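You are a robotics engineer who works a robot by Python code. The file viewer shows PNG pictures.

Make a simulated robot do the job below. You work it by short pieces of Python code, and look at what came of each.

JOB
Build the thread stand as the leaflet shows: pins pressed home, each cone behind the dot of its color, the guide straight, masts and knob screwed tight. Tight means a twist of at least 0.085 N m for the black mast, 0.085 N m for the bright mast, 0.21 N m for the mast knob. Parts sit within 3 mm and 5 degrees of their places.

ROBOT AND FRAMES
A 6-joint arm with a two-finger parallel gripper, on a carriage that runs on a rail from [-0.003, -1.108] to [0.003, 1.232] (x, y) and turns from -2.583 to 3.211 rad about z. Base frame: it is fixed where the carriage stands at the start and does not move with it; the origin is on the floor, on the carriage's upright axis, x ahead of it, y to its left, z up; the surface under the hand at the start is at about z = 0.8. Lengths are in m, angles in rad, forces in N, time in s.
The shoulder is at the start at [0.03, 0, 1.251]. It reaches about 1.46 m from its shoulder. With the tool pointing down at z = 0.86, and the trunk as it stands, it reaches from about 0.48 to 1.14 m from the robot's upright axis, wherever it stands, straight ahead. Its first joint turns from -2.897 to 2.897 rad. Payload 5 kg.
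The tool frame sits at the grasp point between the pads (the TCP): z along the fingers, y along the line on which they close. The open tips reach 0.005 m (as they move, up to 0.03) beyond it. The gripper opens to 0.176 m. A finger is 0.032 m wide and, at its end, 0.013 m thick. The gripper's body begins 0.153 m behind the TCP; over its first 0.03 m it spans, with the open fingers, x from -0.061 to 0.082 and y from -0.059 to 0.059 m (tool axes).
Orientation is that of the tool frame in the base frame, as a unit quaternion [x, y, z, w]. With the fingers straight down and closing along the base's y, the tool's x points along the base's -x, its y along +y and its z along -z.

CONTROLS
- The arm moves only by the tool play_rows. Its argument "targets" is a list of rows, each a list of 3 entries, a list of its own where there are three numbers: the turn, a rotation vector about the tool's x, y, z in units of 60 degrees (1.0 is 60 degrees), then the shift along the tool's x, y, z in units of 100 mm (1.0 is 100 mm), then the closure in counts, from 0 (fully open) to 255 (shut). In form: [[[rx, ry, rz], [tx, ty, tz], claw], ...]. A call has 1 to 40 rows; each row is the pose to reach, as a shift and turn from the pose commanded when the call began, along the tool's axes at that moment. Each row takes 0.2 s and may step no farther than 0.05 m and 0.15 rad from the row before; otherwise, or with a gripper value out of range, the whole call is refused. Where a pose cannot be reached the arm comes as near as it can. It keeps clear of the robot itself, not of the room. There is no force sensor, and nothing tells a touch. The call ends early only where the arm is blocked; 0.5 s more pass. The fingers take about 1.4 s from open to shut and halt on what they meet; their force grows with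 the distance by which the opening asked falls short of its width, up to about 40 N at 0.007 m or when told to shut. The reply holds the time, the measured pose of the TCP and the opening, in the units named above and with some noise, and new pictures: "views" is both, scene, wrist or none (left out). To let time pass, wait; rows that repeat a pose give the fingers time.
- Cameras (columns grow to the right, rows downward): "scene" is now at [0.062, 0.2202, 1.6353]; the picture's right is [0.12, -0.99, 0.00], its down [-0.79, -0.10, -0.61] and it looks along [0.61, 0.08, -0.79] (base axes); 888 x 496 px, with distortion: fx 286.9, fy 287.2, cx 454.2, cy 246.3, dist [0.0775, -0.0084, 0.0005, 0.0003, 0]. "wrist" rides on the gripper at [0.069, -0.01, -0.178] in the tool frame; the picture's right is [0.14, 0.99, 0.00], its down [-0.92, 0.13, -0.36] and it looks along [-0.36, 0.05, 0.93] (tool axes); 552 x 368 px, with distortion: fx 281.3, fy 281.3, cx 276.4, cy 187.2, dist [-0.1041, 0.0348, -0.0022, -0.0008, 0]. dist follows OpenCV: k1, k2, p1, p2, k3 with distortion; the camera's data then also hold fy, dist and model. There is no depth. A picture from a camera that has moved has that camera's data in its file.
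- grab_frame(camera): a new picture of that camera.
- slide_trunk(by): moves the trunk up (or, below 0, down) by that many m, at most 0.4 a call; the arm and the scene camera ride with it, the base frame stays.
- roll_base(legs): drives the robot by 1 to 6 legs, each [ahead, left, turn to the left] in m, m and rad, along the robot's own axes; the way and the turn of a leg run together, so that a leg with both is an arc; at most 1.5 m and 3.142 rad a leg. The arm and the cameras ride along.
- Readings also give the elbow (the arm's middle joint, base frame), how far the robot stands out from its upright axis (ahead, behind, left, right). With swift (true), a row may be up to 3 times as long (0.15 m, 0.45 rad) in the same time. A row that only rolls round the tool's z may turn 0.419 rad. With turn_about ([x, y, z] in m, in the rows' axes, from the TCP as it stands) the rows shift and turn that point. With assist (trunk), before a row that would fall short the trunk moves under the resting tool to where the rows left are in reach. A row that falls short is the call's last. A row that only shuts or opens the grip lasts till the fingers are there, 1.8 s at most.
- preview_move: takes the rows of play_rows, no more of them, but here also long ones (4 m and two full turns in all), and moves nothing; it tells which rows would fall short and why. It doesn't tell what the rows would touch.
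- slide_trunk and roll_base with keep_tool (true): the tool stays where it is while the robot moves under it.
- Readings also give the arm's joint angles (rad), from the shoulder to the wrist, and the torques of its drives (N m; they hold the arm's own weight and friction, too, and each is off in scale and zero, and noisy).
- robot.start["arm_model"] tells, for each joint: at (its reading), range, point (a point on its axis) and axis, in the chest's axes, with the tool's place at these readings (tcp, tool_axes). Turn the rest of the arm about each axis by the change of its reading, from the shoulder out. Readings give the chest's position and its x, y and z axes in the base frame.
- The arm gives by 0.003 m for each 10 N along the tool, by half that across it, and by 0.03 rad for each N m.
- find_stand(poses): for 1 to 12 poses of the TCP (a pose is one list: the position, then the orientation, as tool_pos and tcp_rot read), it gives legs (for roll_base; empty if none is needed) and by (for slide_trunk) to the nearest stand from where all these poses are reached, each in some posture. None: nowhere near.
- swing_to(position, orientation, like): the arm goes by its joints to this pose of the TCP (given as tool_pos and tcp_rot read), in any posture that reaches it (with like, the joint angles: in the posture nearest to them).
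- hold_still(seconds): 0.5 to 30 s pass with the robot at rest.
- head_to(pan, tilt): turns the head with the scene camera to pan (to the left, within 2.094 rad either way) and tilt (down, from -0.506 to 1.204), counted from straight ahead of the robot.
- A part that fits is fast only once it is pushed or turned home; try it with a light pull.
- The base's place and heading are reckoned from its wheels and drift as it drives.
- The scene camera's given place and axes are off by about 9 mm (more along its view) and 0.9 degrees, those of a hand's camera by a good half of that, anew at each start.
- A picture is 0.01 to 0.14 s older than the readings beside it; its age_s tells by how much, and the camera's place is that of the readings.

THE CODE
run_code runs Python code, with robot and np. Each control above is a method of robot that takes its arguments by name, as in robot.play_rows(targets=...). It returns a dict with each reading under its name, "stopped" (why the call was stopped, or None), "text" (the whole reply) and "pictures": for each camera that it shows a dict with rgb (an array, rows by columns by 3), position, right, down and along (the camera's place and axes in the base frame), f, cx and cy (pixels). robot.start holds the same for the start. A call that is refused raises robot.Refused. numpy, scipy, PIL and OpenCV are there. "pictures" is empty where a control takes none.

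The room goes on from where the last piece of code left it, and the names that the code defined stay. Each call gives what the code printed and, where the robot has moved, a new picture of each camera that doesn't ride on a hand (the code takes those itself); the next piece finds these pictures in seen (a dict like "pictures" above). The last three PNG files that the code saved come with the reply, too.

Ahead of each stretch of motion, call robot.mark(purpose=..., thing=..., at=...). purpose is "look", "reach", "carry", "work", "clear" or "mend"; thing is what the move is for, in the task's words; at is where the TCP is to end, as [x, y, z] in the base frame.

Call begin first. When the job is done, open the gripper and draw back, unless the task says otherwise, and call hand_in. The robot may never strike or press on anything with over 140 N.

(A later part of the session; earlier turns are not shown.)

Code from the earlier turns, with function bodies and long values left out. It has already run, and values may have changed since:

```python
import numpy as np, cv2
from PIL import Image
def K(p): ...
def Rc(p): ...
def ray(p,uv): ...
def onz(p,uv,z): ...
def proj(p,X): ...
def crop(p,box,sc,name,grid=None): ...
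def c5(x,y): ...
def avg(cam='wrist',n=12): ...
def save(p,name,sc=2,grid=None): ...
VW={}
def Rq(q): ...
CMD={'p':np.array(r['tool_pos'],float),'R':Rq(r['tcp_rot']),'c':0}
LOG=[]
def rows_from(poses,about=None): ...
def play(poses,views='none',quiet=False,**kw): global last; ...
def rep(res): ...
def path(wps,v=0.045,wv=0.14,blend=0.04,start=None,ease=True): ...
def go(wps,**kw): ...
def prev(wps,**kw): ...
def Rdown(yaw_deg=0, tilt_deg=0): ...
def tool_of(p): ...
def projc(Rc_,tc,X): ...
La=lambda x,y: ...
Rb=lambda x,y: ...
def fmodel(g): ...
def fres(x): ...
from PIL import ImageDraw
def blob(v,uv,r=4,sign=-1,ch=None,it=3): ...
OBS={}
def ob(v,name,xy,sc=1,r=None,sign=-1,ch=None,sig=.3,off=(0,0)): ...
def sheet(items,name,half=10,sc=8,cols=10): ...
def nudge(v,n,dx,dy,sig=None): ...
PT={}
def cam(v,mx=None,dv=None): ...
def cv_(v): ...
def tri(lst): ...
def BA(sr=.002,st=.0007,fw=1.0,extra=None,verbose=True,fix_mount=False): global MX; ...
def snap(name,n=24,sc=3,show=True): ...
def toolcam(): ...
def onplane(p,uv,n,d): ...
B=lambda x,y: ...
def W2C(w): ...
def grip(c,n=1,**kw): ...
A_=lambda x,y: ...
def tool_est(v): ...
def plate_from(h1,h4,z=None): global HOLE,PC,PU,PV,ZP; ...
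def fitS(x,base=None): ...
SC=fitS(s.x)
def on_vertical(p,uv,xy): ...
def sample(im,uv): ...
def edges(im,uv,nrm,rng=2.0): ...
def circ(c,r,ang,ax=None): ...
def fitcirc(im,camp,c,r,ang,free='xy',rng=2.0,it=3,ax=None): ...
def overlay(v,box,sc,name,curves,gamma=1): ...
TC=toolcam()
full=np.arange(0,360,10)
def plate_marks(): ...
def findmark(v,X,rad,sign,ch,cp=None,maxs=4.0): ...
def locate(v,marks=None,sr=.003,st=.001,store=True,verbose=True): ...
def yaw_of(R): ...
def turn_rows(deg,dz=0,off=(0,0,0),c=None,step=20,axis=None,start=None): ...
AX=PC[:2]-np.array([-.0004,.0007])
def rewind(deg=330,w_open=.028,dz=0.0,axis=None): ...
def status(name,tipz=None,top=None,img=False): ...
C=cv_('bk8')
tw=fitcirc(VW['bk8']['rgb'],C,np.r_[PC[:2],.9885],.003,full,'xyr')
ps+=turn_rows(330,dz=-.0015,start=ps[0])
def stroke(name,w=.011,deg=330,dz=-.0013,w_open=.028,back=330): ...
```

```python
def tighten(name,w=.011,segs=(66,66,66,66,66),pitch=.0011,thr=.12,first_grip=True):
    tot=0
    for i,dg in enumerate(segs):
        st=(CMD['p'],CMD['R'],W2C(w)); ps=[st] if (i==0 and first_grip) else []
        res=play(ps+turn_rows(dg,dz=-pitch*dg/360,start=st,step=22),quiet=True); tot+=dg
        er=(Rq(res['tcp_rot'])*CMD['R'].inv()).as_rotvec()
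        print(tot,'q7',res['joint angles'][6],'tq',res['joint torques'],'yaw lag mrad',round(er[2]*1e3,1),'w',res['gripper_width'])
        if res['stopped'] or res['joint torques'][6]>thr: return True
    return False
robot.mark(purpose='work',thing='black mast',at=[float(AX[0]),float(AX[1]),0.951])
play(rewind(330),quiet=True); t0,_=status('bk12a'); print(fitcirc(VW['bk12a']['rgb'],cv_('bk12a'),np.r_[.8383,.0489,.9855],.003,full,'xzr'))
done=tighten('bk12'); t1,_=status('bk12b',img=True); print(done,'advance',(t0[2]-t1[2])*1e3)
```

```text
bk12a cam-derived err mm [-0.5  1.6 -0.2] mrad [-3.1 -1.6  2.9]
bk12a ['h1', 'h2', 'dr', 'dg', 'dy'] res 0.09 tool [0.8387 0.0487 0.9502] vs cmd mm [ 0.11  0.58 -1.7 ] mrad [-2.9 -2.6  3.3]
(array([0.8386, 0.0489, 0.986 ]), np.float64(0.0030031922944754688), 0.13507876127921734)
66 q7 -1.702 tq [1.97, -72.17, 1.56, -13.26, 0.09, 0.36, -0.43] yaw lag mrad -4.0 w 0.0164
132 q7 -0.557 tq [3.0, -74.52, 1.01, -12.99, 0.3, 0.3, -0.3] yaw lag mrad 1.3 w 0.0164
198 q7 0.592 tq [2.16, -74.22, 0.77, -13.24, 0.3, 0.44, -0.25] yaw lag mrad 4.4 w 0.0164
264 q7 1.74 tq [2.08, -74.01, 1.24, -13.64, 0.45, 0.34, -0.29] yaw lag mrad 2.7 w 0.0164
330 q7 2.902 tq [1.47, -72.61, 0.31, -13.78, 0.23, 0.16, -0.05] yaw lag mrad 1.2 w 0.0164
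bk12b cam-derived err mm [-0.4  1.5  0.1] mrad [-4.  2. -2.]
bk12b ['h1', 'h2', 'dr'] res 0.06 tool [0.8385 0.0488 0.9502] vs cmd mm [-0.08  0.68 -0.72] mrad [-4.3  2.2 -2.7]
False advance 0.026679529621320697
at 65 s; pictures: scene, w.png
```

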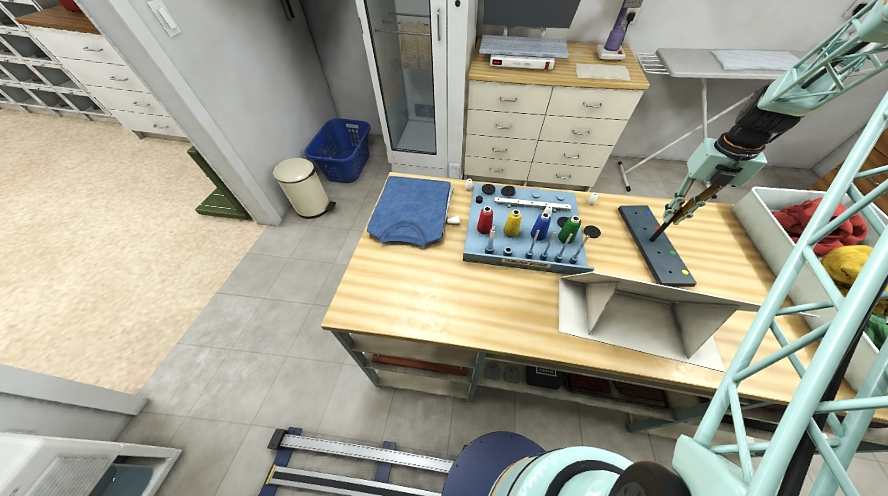

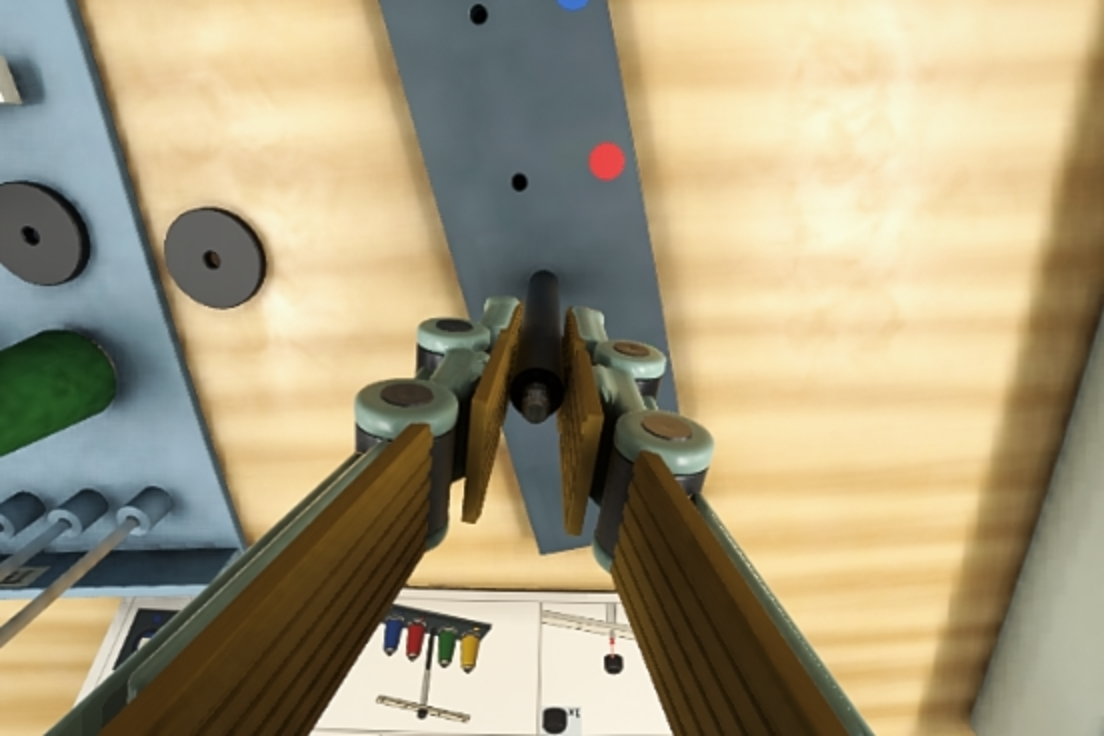

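```python
print([(round(r_['joint angles'][6],2),r_['joint torques'][6],r_['gripper_width']) for c_,r_ in LOG])
robot.mark(purpose='work',thing='black mast',at=[float(AX[0]),float(AX[1]),0.951])
play(rewind(330),quiet=False); t0,_=status('bk13a'); print(fitcirc(VW['bk13a']['rgb'],cv_('bk13a'),np.r_[.8383,.0489,.9855],.003,full,'xzr'))
VW['S13']=avg('scene',10)
done=tighten('bk13',segs=(44,66),w=.009,thr=.1); t1,_=status('bk13b',img=False); print(done,'advance',(t0[2]-t1[2])*1e3)
ims=[crop(255*(VW[v]['rgb']/255)**.7,(250,178,286,218),10,'t.png') for v in['bk8','bk10a','bk11a','bk12a','bk13a']]
Image.fromarray(np.hstack([np.array(i) for i in ims])).save('a.png')
```

```text
[(-0.15, -0.19, 0.1759), (0.17, -0.06, 0.1759), (-1.39, -0.28, 0.0521), (-1.4, -0.22, 0.0166), (-2.87, -0.31, 0.0166), (-2.87, -0.2, 0.0166), (-2.87, -0.26, 0.0166), (-2.87, -0.09, 0.0166), (0.28, -0.42, 0.0166), (2.9, -0.35, 0.0166), (-2.87, 0.01, 0.0279), (2.9, -0.2, 0.0164), (-2.87, -0.2, 0.0284), (2.9, -0.45, 0.0166), (-2.87, -0.45, 0.0283), (2.9, -0.22, 0.0164), (-2.87, -0.29, 0.0282), (-1.7, -0.43, 0.0164), (-0.56, -0.3, 0.0164), (0.59, -0.25, 0.0164), (1.74, -0.29, 0.0164), (2.9, -0.05, 0.0164)]
t 70.0 pos [0.8376 0.0483 0.9522] err mm [-1.   0.2  1.3] mrad [0.7 1.9 2.9] w 0.0276 q [0.459, 0.934, 0.0, 1.468, -0.002, 0.744, -2.866] tq [1.91, -72.56, 0.37, -13.19, 0.3, 0.26, -0.17]
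bk13a cam-derived err mm [-1.2  1.9  0.5] mrad [1.9 6.  1.7]
bk13a ['h1', 'h2', 'dr', 'dg', 'dy'] res 0.09 tool [0.8386 0.0485 0.95  ] vs cmd mm [ 0.    0.34 -0.96] mrad [2.1 4.1 1.8]
(array([0.8383, 0.0489, 0.984 ]), np.float64(0.003085963511147032), 0.11172069460174269)
44 q7 -2.1 tq [1.6, -74.08, 1.68, -12.85, 0.4, 0.47, -0.25] yaw lag mrad 2.3 w 0.0166
110 q7 -0.949 tq [1.53, -73.28, 0.54, -14.3, 0.22, 0.46, -0.37] yaw lag mrad 0.3 w 0.0166
bk13b cam-derived err mm [-0.3  1.3  0.6] mrad [ 0.3 -2.5  1.8]
bk13b ['h3', 'h4', 'dg'] res 0.04 tool [0.8379 0.0489 0.9496] vs cmd mm [-0.74  0.79 -0.98] mrad [ 0.2 -2.9  1.2]
False advance 0.3591184542082182
at 73 s; pictures: scene, t.png, a.png
```

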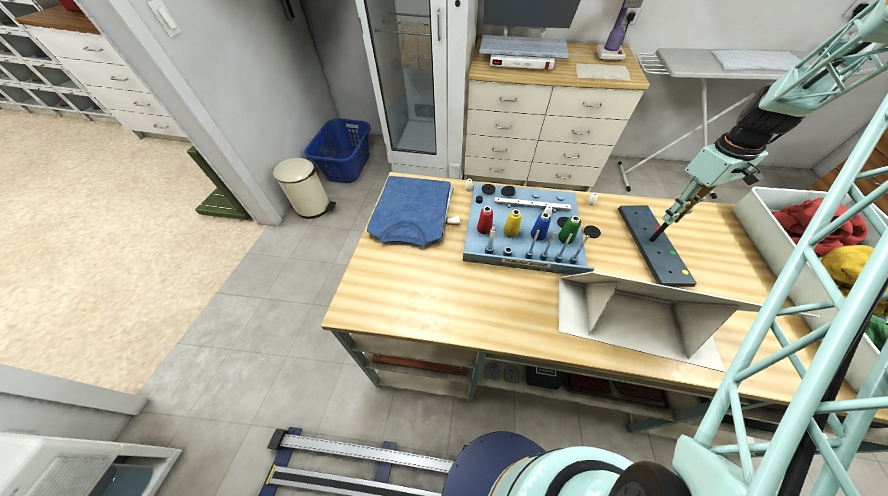

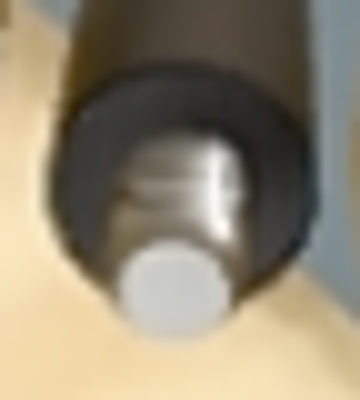

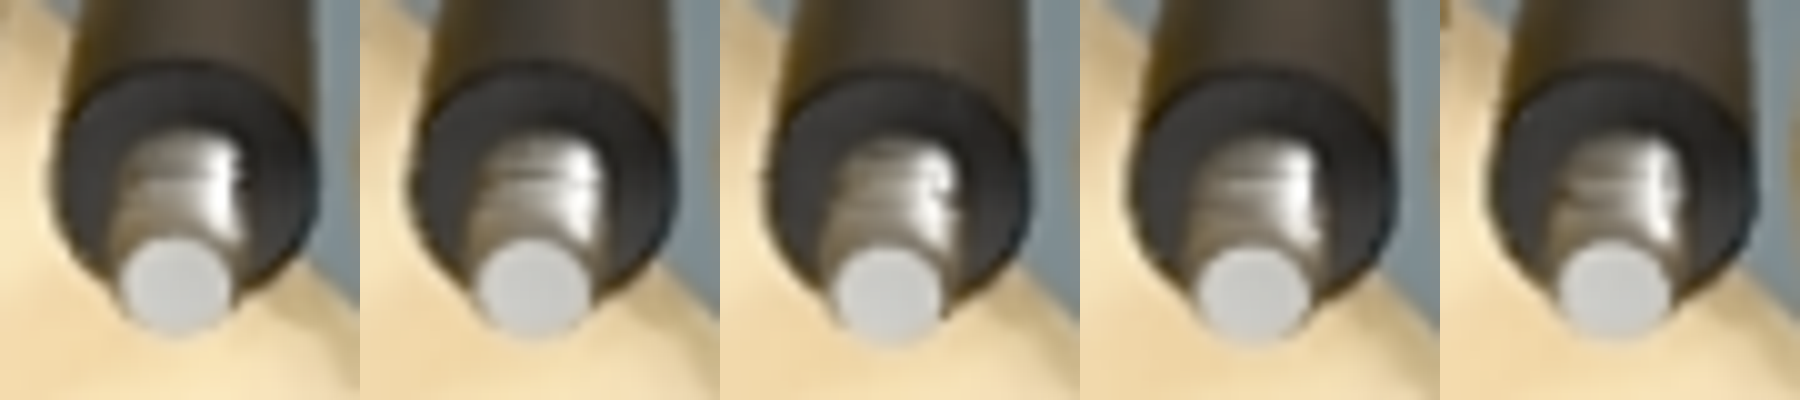

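```python
robot.mark(purpose='work',thing='black mast',at=[float(AX[0]),float(AX[1]),0.950])
done=tighten('bk13',segs=(110,110),w=.009,thr=.1,first_grip=False); t1,_=status('bk13c',img=False); print(done,'advance',(t0[2]-t1[2])*1e3)
VW['S13c']=avg('scene',10)
a=np.array(crop(255*(VW['S7']['rgb']/255)**.7,(640,226,666,248),20,'t.png')); b=np.array(crop(255*(VW['S13c']['rgb']/255)**.7,(640,226,666,248),20,'t.png'))
I=Image.fromarray(np.hstack([a,b])); d=ImageDraw.Draw(I)
for k in(0,520):
    for u in proj(SC,circ(PC,.008,full)): x,y=(u[0]-640+.5)*20+k,(u[1]-226+.5)*20; d.ellipse([x-1,y-1,x+1,y+1],fill=(255,0,255))
I.save('t.png')
overlay('bk13c',(235,120,305,215),10,'b.png',[proj(cv_('bk13c'),circ(PC,.008,full))],.6)
```

```text
110 q7 0.981 tq [1.69, -73.91, 1.0, -12.82, 0.25, 0.37, -0.47] yaw lag mrad 0.5 w 0.0166
220 q7 2.897 tq [1.53, -74.45, -0.1, -13.21, 0.19, 0.25, -0.49] yaw lag mrad 1.2 w 0.0166
bk13c cam-derived err mm [-1.2  2.1  0.4] mrad [-1.9  3.2 -0.3]
bk13c ['h1', 'h2', 'dr'] res 0.06 tool [0.8387 0.049  0.9494] vs cmd mm [ 0.1   0.84 -0.53] mrad [-2.3  2.9 -0.1]
False advance 0.584639932457609
at 76 s; pictures: scene, t.png, b.png
```

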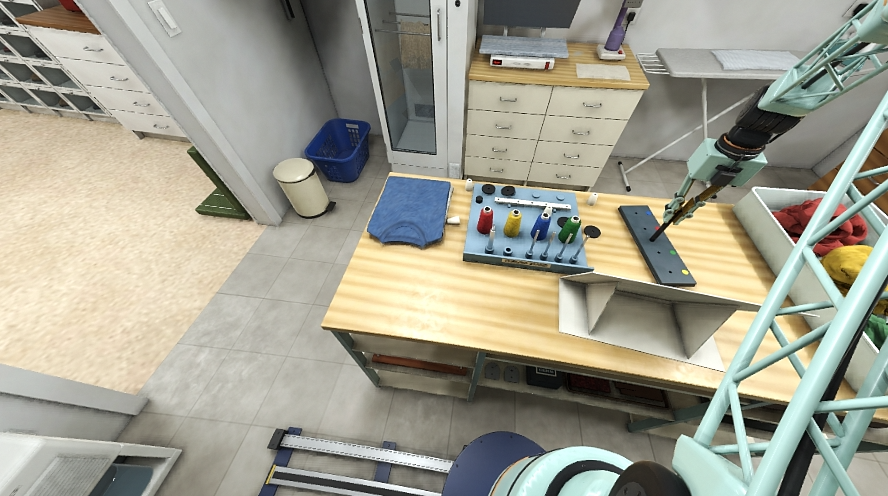

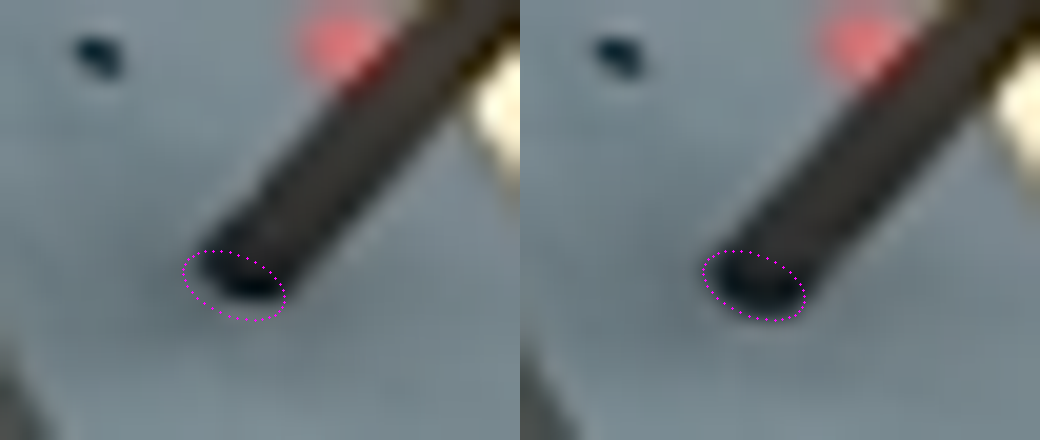

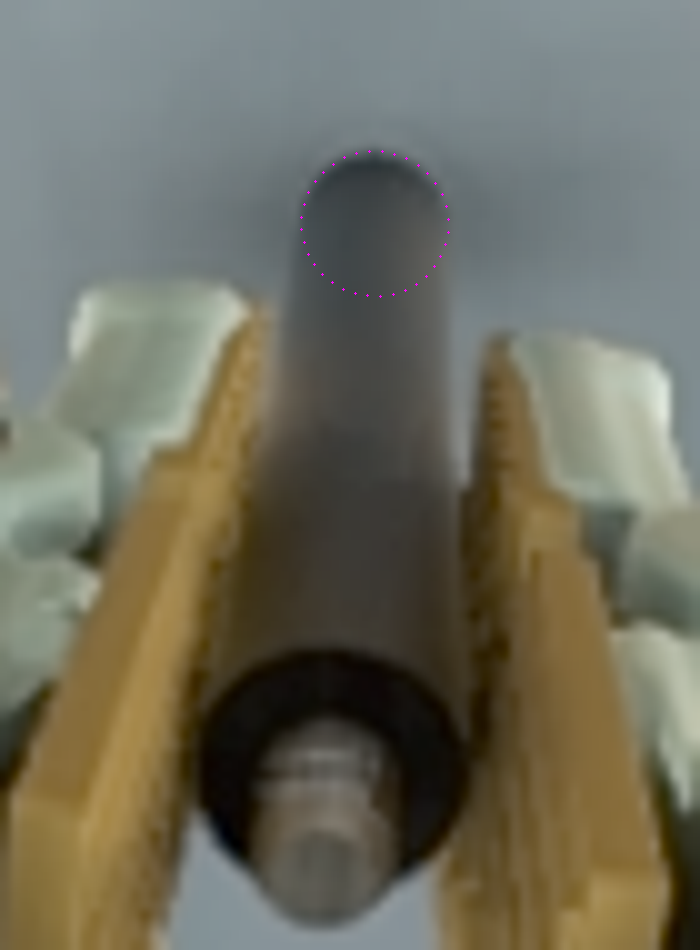

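```python
def prof(v):
    im=VW[v]['rgb']; zs=np.arange(-.02,.02,.0005); out=[]
    d=np.array(SC['position'])-PC; d[2]=0; d/=np.linalg.norm(d); sdir=np.array([-d[1],d[0],0])
    for z in zs:
        P=[PC+[0,0,z]+.008*(np.cos(a)*d+np.sin(a)*sdir) for a in np.linspace(-.7,.7,9)]
        out.append(sample(im,proj(SC,P)).mean())
    return zs,np.array(out)
for v in['S7','S13','S13c']:
    zs,g=prof(v); hi=g[(zs>-.014)&(zs<-.008)].mean(); lo=g[zs>.014].mean(); mid=(hi+lo)/2
    k=np.where(g<mid)[0][0]; print(v,round(hi,1),round(lo,1),'edge z mm',round(np.interp(mid,[g[k],g[k-1]],[zs[k],zs[k-1]])*1e3,2),'area',round(((g-lo)/(hi-lo))[(zs>-.01)&(zs<.014)].sum()*.5-10,2))
np.set_printoptions(linewidth=200)
print(np.round((VW['S13c']['rgb']-VW['S13']['rgb']).mean(2)[234:245,645:658]).astype(int))
```

```text
S7 84.2 19.1 edge z mm 3.26 area 1.3
S13 84.5 22.0 edge z mm -0.37 area -1.43
S13c 84.5 23.9 edge z mm -0.44 area -2.02
[[ 0  0  0  0  0  0  0 -1  4  5  2  0 -1]
 [ 0  1 -1  0 -1 -1  0  2  4  2  1  1  1]
 [ 1 -1  0 -1  0 -1  4  3  2  2  3  1  2]
 [ 1  0  0  0  0  2  0  2  2  3  4  3  3]
 [ 0  0  0 -1  0  0  0 -2  2  4  6  4 -1]
 [ 0  2 -1  1  1 -2 -2  0  1  2  3 -1 -2]
 [ 1  1  0  0  0 -2 -1  0 -1 -1 -3 -1 -1]
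 [ 1  0  0  0  0  0  0  1  1 -2 -2 -2 -1]
 [ 1  1  0  0  0  0  1  0  0  1  0 -1 -1]
 [ 0  0  0  0  0  0  0  2  1  1  0  0  0]
 [ 1 -1  0  0 -1  1  0  0  0  1  0 -1  0]]
at 76 s; pictures: none, as the robot has not moved
```

```python
robot.mark(purpose='work',thing='black mast',at=list(map(float,CMD['p'])))
for i in range(3):
    st=(CMD['p'],CMD['R'],255)
    res=play(turn_rows(1.7,start=st,step=.6),quiet=True)
    er=(Rq(res['tcp_rot'])*CMD['R'].inv()).as_rotvec()
    print(res['clock'],'q7',res['joint angles'][6],'tq',res['joint torques'],'yaw lag mrad',round(er[2]*1e3,1),'w',res['gripper_width'])
t1,_=status('bk14')
```

```text
76.9 q7 2.922 tq [0.77, -73.9, 0.29, -13.58, 0.25, 0.39, -0.27] yaw lag mrad 4.5 w 0.0166
77.7 q7 2.95 tq [1.03, -71.28, 1.27, -12.78, 0.27, 0.53, -0.29] yaw lag mrad 10.2 w 0.0161
78.3 q7 2.976 tq [1.87, -73.05, 1.64, -13.06, 0.42, 0.24, -0.41] yaw lag mrad 13.5 w 0.0164
bk14 cam-derived err mm [-0.4  0.8  1. ] mrad [-1.2  4.2 11.7]
bk14 ['h1', 'h2', 'dr'] res 0.08 tool [0.8388 0.0487 0.9497] vs cmd mm [ 0.24  0.58 -0.19] mrad [-1.3  4.2 11.2]
at 78 s; pictures: scene
```

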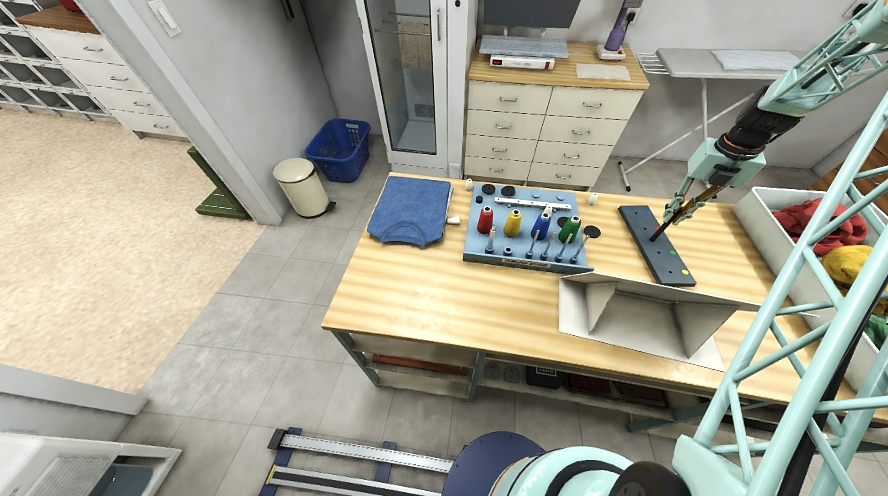

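```python
robot.mark(purpose='work',thing='black mast',at=list(map(float,CMD['p'])))
play(rewind(335.1)); snap('bk15a',n=24,show=False); t0,_=locate('bk15a',st=.002,store=False)
VW['S15']=avg('scene',10)
for v in['bk8','bk10a','bk11a','bk12a','bk13a','bk15a']: print(v,fitcirc(VW[v]['rgb'],cv_(v),np.r_[.8383,.0489,.9855],.003,full,'xzr'))
print(proj(SC,np.r_[PC[:2],.984]))
Image.fromarray(np.hstack([np.array(crop(255*(VW[v]['rgb']/255)**.7,(668,192,698,222),20,'t.png')) for v in['S13','S15']])).save('t.png')
print(np.round((VW['S15']['rgb']-VW['S13']['rgb']).mean(2)[234:245,645:658]).astype(int))
print(np.round((VW['S15']['rgb']-VW['S13']['rgb']).mean(2)[201:214,676:690]).astype(int))
```

```text
t 83.2 pos [0.8379 0.0485 0.95  ] err mm [-0.7  0.4  0.1] mrad [-1.1  2.6  5.4] w 0.0282 q [0.459, 0.934, 0.0, 1.47, -0.002, 0.738, -2.866] tq [1.88, -72.76, 1.66, -14.44, 0.26, 0.43, -0.1]
bk15a cam-derived err mm [-0.8 -0.4  0.1] mrad [0.7 2.3 6.5]
bk15a ['h1', 'h2', 'dr', 'dg', 'dy'] res 0.07 tool [0.8386 0.0481 0.9486] vs cmd mm [-0.02  0.03 -1.33] mrad [1.  1.8 2.4]
bk8 (array([0.8383, 0.0489, 0.9885]), np.float64(0.0030831061288144113), 0.1256626419399198)
bk10a (array([0.8383, 0.0489, 0.9871]), np.float64(0.003064517515509844), 0.12940528840374987)
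bk11a (array([0.8384, 0.0489, 0.9864]), np.float64(0.0029643304049341754), 0.09822741524553255)
bk12a (array([0.8386, 0.0489, 0.986 ]), np.float64(0.0030031922944754688), 0.13507876127921734)
bk13a (array([0.8383, 0.0489, 0.984 ]), np.float64(0.003085963511147032), 0.11172069460174269)
bk15a (array([0.838 , 0.0489, 0.9837]), np.float64(0.002982668209217255), 0.07672254509348905)
[681.7114 206.4075]
[[-1  0  0  1 -1  0  0  0  2  1  0  0  0]
 [ 0  0  0  0  0 -1  1  2  1  0  0  0  0]
 [ 0 -1  0  0  0  1  6  2 -1 -1  0 -1  0]
 [ 1 -1  0 -1 -1  1  0  0  0  1  1 -1 -4]
 [ 0  0  0  0  2  1 -1 -3  0  0 -2 -3 -2]
 [ 0  1 -1  2  3  0 -1 -1  0 -1 -2  0 -1]
 [ 1  0  0 -1  1  0  0  0 -2 -5 -4  0 -1]
 [ 0 -1  0  0 -2  2  0  0 -1 -2 -2 -2 -1]
 [ 0  0  0  0  0  1  0 -1 -2 -1 -1 -1 -1]
 [ 0  0  0  0 -1  0  0  1  1  0 -1 -1  0]
 [-1 -1  0  0  0  0  0  0  0  0 -1 -1 -1]]
[[ 13  -6 -22   4  11   0   1   0   0  -1  -1  -1   0   0]
 [ 10 -12  19  10  -1   0   0   0   1   0   0   0  -1   0]
 [  8   5  16  -1   0   0   1   1   0   0   0  -1   2   0]
 [ 26  22  -1  -1  -1   0   0   0   0   0   0   0   0   0]
 [ 22  -2  -1   0   0  -1  -1   0   0   0   0   0   0  -2]
 [ -1   0   0   0   0   9   5   0   0   0   0   0  -3   0]
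 [ -2  -1   0  -2   2   8  12  -2   0   0   0  -1  -1  44]
 [  9  -2  -1  -3   6  10  15   0   0  -1  -3   7  35   8]
 [ 28   1   8  13   2  13  -5   0  -1  -2   4  20   6 -36]
 [  1   3   8   3  10   4  -1  -1  -3  10  30   5  -9 -36]
 [  1   0   2   3   2   0   0  -1   8  38  11 -23   7  33]
 [  1   1   2   1   2  -1  -1   2  21  14  -5  20   8 -11]
 [  3   3   1  -5  -3  -2   2  38  21  26  23  11 -12   2]]
at 83 s; pictures: scene, t.png
```

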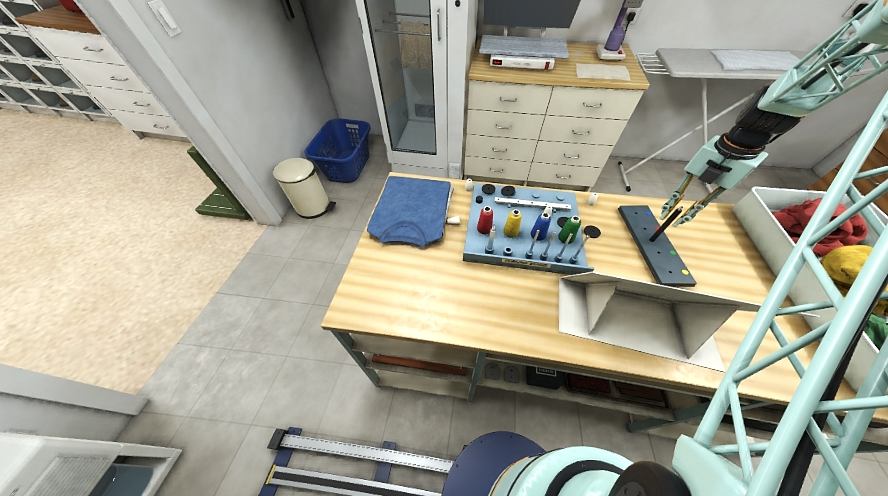

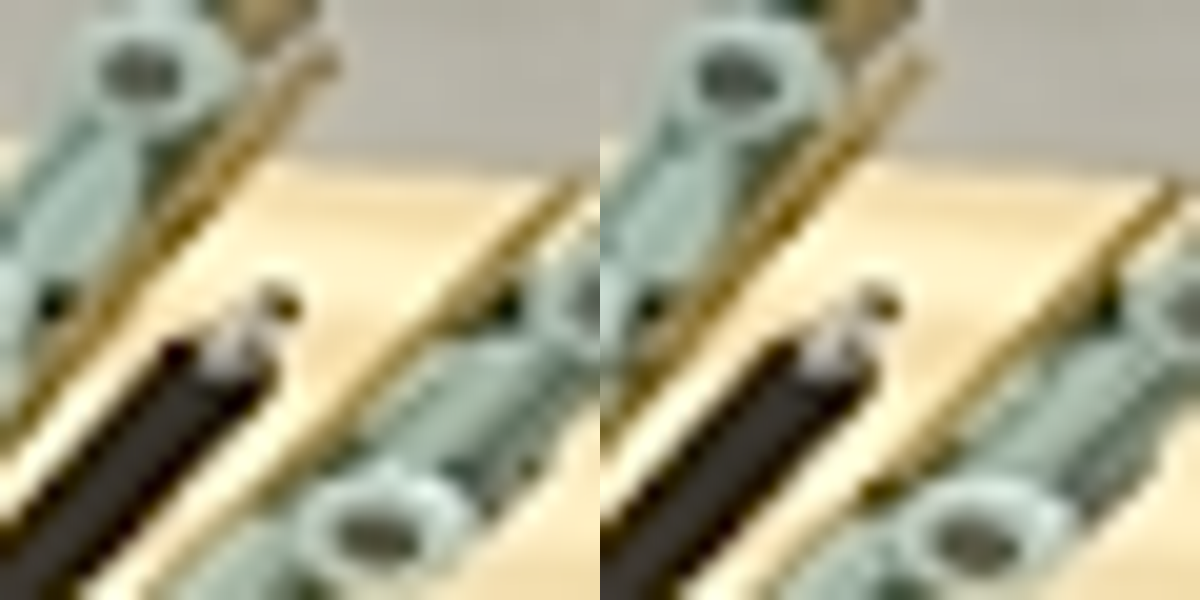

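```python
def inhand_top(v,z0=-.034):
    c,r_,e=fitcirc(VW[v]['rgb'],TC,[0,0,z0+.016],.0083,np.arange(-70,71,5),'xy'); return c,e
robot.mark(purpose='work',thing='black mast',at=list(map(float,CMD['p']-[0,0,.005])))
p=CMD['p'].copy()
play([(p,CMD['R'],255),(p-[0,0,.0025],CMD['R'],255),(p-[0,0,.005],CMD['R'],255)])
t0,_=status('bk16a'); print(inhand_top('bk16a'))
play(turn_rows(40)); t1,_=status('bk16b'); print(inhand_top('bk16b'))
play(turn_rows(80)); t2,_=status('bk16c'); print(inhand_top('bk16c'))
Image.fromarray(np.hstack([np.array(crop(255*(VW[v]['rgb']/255)**.6,(250,178,286,218),12,'t.png')) for v in['bk16a','bk16b','bk16c']])).save('t.png')
```

```text
t 84.5 pos [0.838  0.0486 0.9499] err mm [-0.6  0.5  5. ] mrad [-3.   3.3  5.4] w 0.0164 q [0.459, 0.937, 0.0, 1.466, -0.003, 0.742, -2.864] tq [2.5, -64.2, 1.52, -10.6, 0.3, -0.18, -0.26]
bk16a cam-derived err mm [-0.7 -0.3  5.1] mrad [0.6 3.2 5. ]
bk16a ['h1', 'h2', 'dr', 'dg', 'dy'] res 0.06 tool [0.8387 0.0482 0.9484] vs cmd mm [0.07 0.07 3.52] mrad [0.9 2.8 0.8]
(array([-0.002 , -0.0001, -0.018 ]), 0.09139235873970031)
t 85.4 pos [0.838  0.0472 0.9479] err mm [-0.6 -0.9  3. ] mrad [-0.2  2.8  6.1] w 0.0164 q [0.459, 0.937, 0.0, 1.468, -0.002, 0.738, -2.171] tq [1.55, -66.75, 0.76, -11.93, 0.43, 0.35, -0.33]
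bk16b cam-derived err mm [-1.2  0.1  2.7] mrad [0.2 1.8 5.2]
bk16b ['h1', 'h2', 'h3', 'h4', 'db', 'dr', 'dg', 'dy'] res 0.09 tool [0.8383 0.0479 0.9466] vs cmd mm [-0.31 -0.24  1.64] mrad [1.5 0.9 6.1]
(array([ 0.0008, -0.    , -0.018 ]), 0.4613868186233316)
t 86.9 pos [0.8378 0.0493 0.9467] err mm [-0.8  1.2  1.8] mrad [-0.3  2.   5.3] w 0.0164 q [0.459, 0.939, 0.0, 1.471, -0.002, 0.733, -0.773] tq [1.52, -71.88, 0.67, -12.82, 0.33, 0.21, -0.07]
bk16c cam-derived err mm [ 0.6  0.  -0.1] mrad [-2.2 -2.1  4.1]
bk16c ['h3', 'h4', 'dg'] res 0.04 tool [0.8374 0.0489 0.9447] vs cmd mm [-1.23  0.74 -0.18] mrad [-2.  -1.8  4.4]
(array([ 0.0011,  0.0012, -0.018 ]), 0.37116469686836706)
at 87 s; pictures: scene, t.png
```

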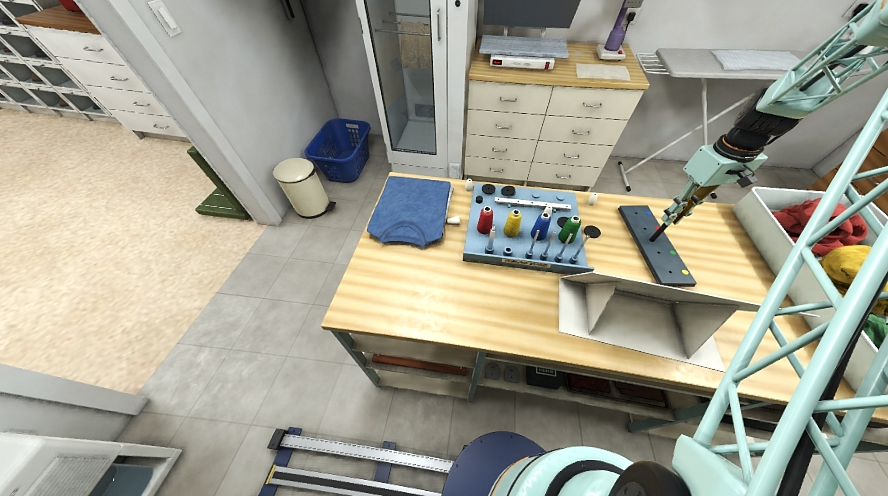

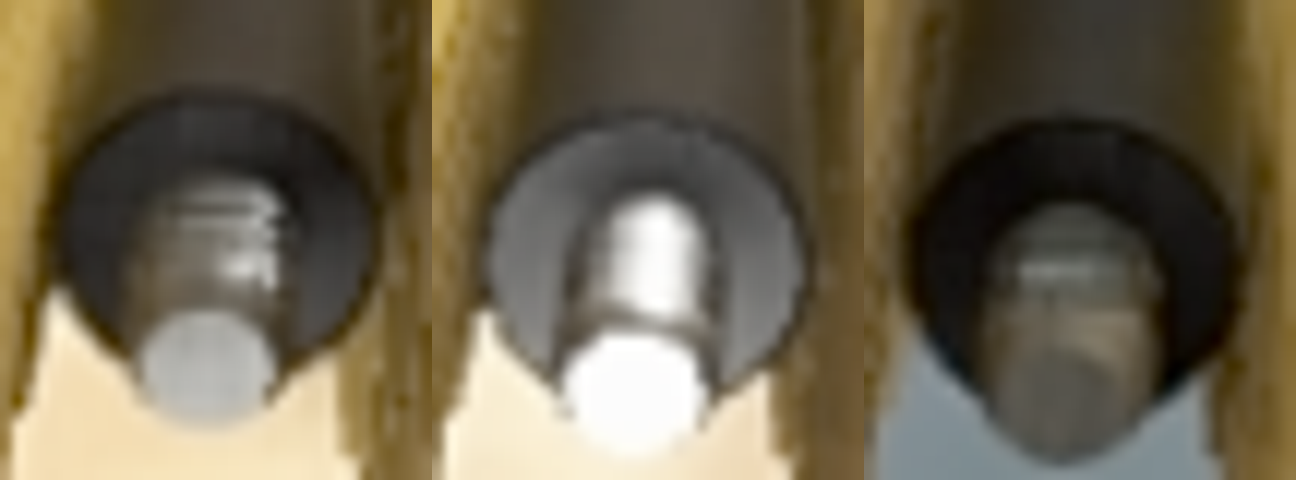

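```python
for k in [k for k in OBS if k[0] in('bk4','bk5','bk6','bk7')]: pass
YP=55
print({n:PT[n] for n in['p1','p2','p4','s1','s2']})
p=CMD['p'].copy(); c=W2C(.028)
robot.mark(purpose='clear',thing='black mast',at=[float(p[0]),float(p[1]),1.035])
play([(p,CMD['R'],c)],quiet=True)
tg=np.r_[PT['p4'][:2]+[.0003,-.0005],1.0]
robot.mark(purpose='reach',thing='pin',at=list(map(float,tg)))
go([([p[0],p[1],1.05],Rdown(25),c),([.72,.29,1.04],Rdown(YP),c),(tg,None,c)],blend=.03)
snap('p4a')
```

```text
{'p1': array([0.707 , 0.4805, 0.9492]), 'p2': array([0.7064, 0.4308, 0.9496]), 'p4': array([0.7065, 0.3303, 0.9493]), 's1': array([0.7069, 0.4801, 0.8276]), 's2': array([0.7067, 0.4303, 0.8278])}
t 90.2 pos [0.7061 0.3301 1.0011] err mm [-0.7  0.3  1.1] mrad [-2.7  0.9  4.9] w 0.0282 q [0.169, 0.663, 0.0, 2.019, -0.005, 0.459, -1.124] tq [2.23, -57.93, 1.63, -8.78, 0.05, 0.43, -0.14]
p4a cam-derived err mm [-0.9  1.  -1.2] mrad [-2.  -0.4  3.3]
at 90 s; pictures: scene, w.png
```

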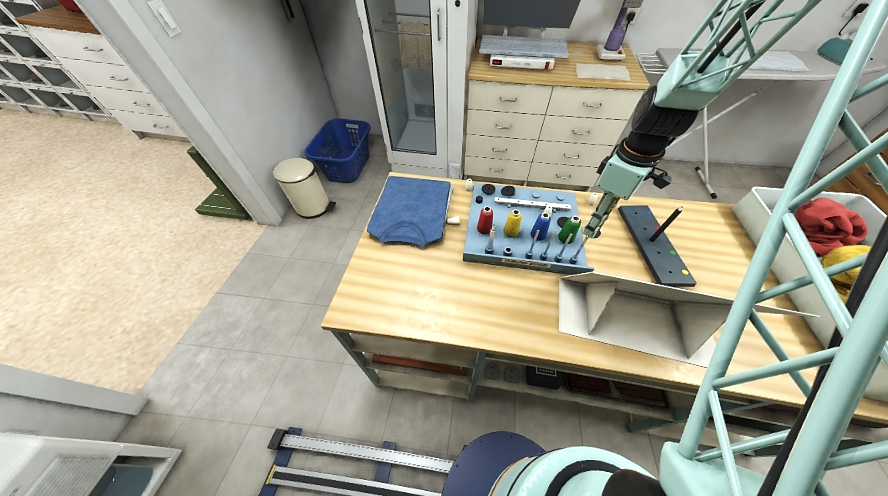

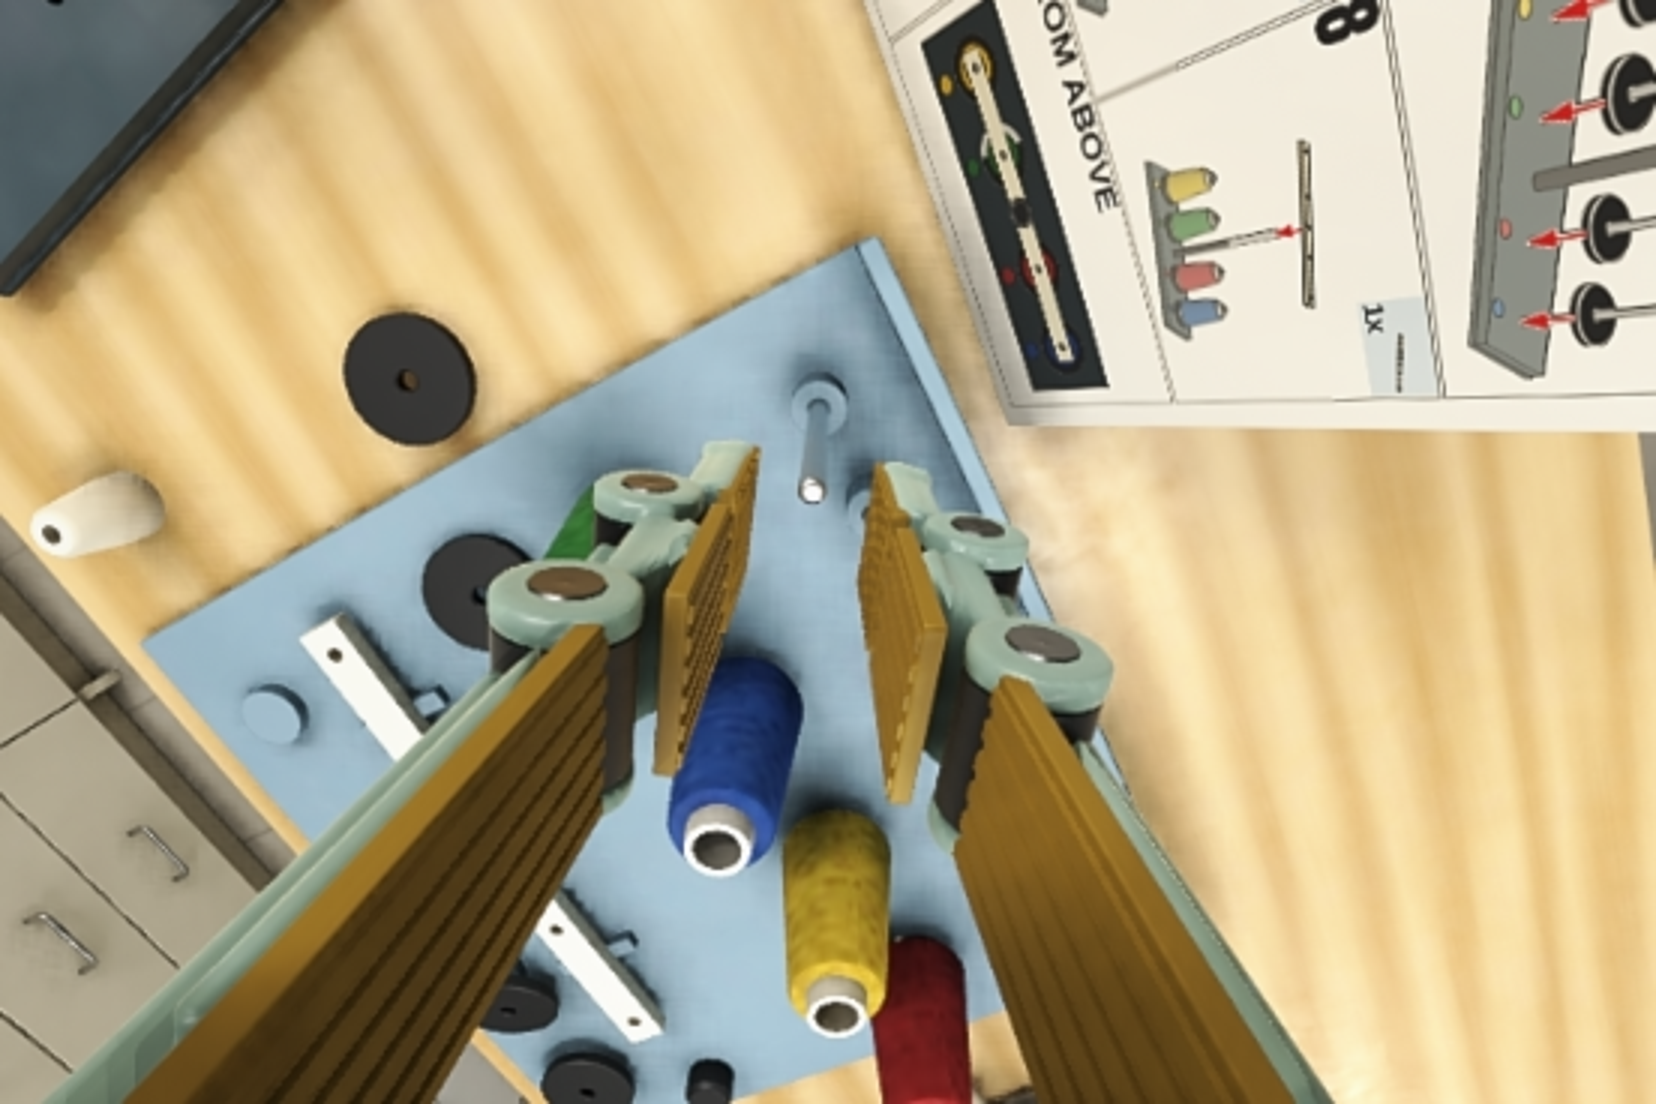

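```python
v='p4a'
for n,a in[('ins1',(51,535)),('g1',(334,655)),('g4',(556,930)),('g5',(634,1021))]: ob(v,n,a,3,r=4.5)
ob(v,'blue',(718,849),3,r=9.5);ob(v,'yellow',(836,1015),3,r=8); ob(v,'Ly',(946,85),3,r=5.5,sign=1,ch=(1,1,-1)); ob(v,'Lr',(1007,276),3,r=5,sign=1,ch=(1,-1,0),sig=.5)
ob(v,'Lb1',(995,-1),3,sig=2); OBS.pop((v,'Lb1')); ob(v,'Lb4',(921,43),3,sig=.7); ob(v,'Lb3',(1032,391),3,sig=.7); ob(v,'Lb2',(1109,386),3,sig=.7)
ob(v,'p4',(812,490),3,sig=.4); ob(v,'s4',(819,405),3,sig=.6); ob('tray','s4',(488,341),3,sig=.7)
for k in [k for k in OBS if k[0] in('bk4','bk5','bk6','bk7')]: pass
BA(verbose=False); TC=toolcam(); plate_from(PT['h1'],PT['h4']); print(PC,PT['p4'],PT['s4'])
t,R=tool_est(v); print(t,(t-CMD['p'])*1e3, R.inv().apply(PT['p4']-t),R.inv().apply(PT['s4']-t))
g=np.r_[PT['p4'][:2]*.85+PT['s4'][:2]*.15-(t-CMD['p'])[:2],.938]; print(g)
robot.mark(purpose='reach',thing='pin',at=list(map(float,g)))
ps=path([(g,None,W2C(.022))],v=.03)
play(ps+[(g,ps[-1][1],255)])
snap('p4b',show=False); crop(VW['p4b'],(235,120,305,215),10,'a.png',10)
```

```text
mount [ 2.9302 -1.9177  1.5683 -3.8962  5.9906  5.5434] sd [1.03 1.14 0.91 0.28 0.25 0.83] tipdz -2.45 cost 38.6 211
[0.8379 0.0492 0.8197] [0.7063 0.3304 0.9495] [0.7062 0.3301 0.826 ]
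[0.7059 0.3305 0.9994] [-0.9294  0.7412 -0.5853] [-0.0001 -0.0003  0.0499] [ 0.0001 -0.0003  0.1734]
[0.7072 0.3296 0.938 ]
t 92.1 pos [0.7059 0.3299 0.9376] err mm [-1.3  0.3 -0.4] mrad [0.9 2.7 2.2] w 0.0082 q [0.171, 0.752, 0.0, 2.025, 0.0, 0.367, -1.131] tq [2.09, -59.87, 0.98, -6.96, 0.25, 0.45, -0.12]
p4b cam-derived err mm [-0.9  0.8  0.1] mrad [2.3 2.3 3.5]
at 92 s; pictures: scene, a.png
```

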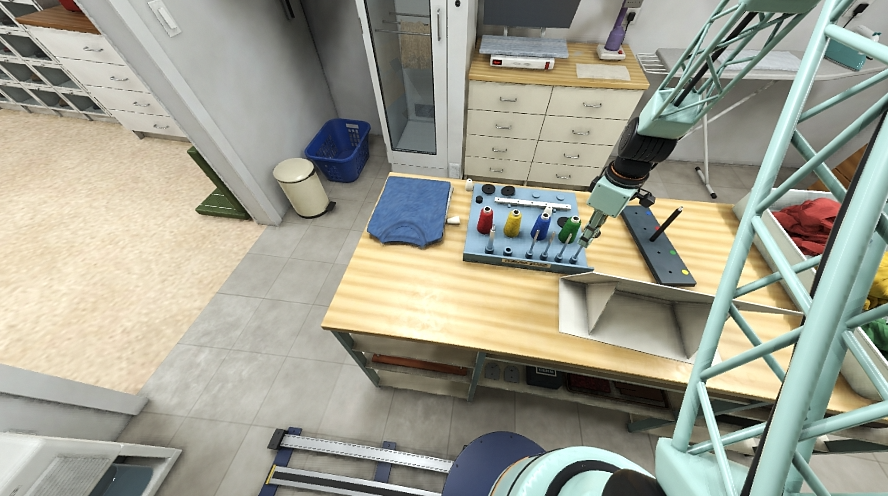

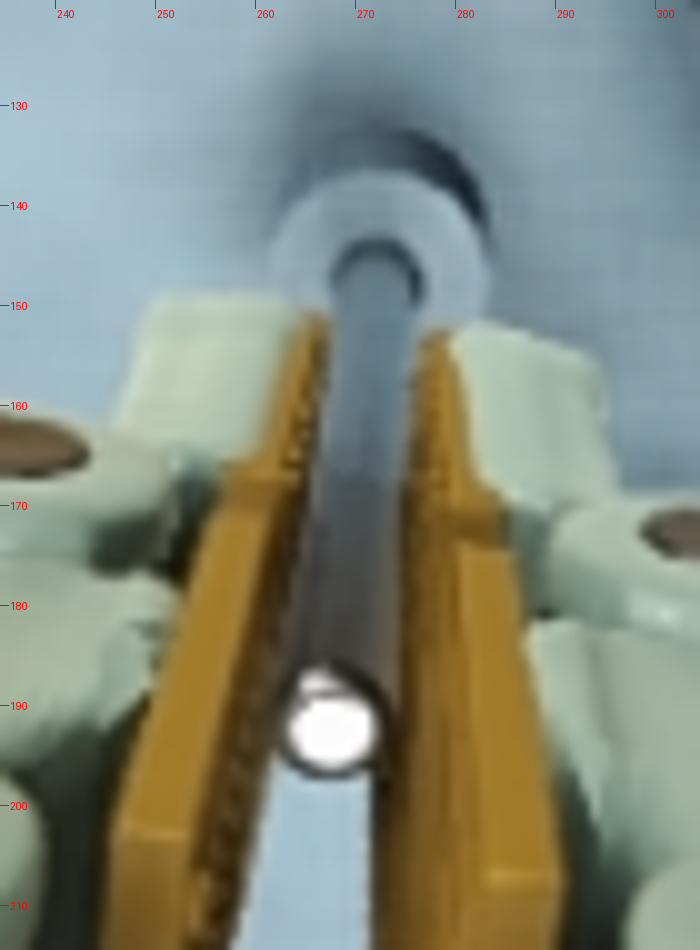

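```python
BIAS=np.array([-.0005,.0006,-.0006])  # true tool minus commanded
def carry_pin(h,zt=.128,hover=.012):
    g=CMD['p'].copy(); H=HOLE[h]; zc=ZP+zt+.045
    tg=np.r_[H[:2],ZP+zt+hover]-BIAS
    wps=[(np.r_[g[:2],g[2]+.05],None,None),([g[0],.25,zc],None,None),(np.r_[(H+PV*.09)[:2],zc],None,None),(np.r_[tg[:2],zc-.01],None,None),(tg,None,None)]
    robot.mark(purpose='carry',thing='pin',at=list(map(float,tg)))
    ps=path([(np.r_[g[:2],g[2]+.028],None,None)],v=.016,ease=False); ps+=path(wps,blend=.05,start=ps[-1])
    play(ps)
carry_pin('h1')
snap('p4c',sc=2); t,R=locate('p4c')
overlay('p4c',(250,125,295,205),12,'a.png',[proj(TC,circ([0,0,.128],.004,full)),proj(cv_('p4c'),circ(HOLE['h1'],.004,full)),proj(TC,circ([0,0,-.012],.003,full))],.7)
VW['Sp4']=avg('scene',6); crop(VW['Sp4'],(620,170,690,230),12,'b.png',5)
```

```text
t 95.5 pos [0.9704 0.0706 0.9625] err mm [-1.4  1.1  2.2] mrad [-0.9  1.8  2.2] w 0.0082 q [0.38, 1.082, 0.0, 1.073, -0.002, 0.988, -1.34] tq [1.75, -83.02, 0.82, -16.73, 0.24, 0.37, -0.1]
p4c cam-derived err mm [-0.3  0.6  1.8] mrad [-0.3  1.4  3.7]
p4c ['h2', 'h3', 'db', 'dr'] res 0.06 tool [0.9711 0.0709 0.9611] vs cmd mm [-0.7   1.41  0.75] mrad [1.  0.1 3.4]
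at 96 s; pictures: scene, w.png, a.png, b.png
```

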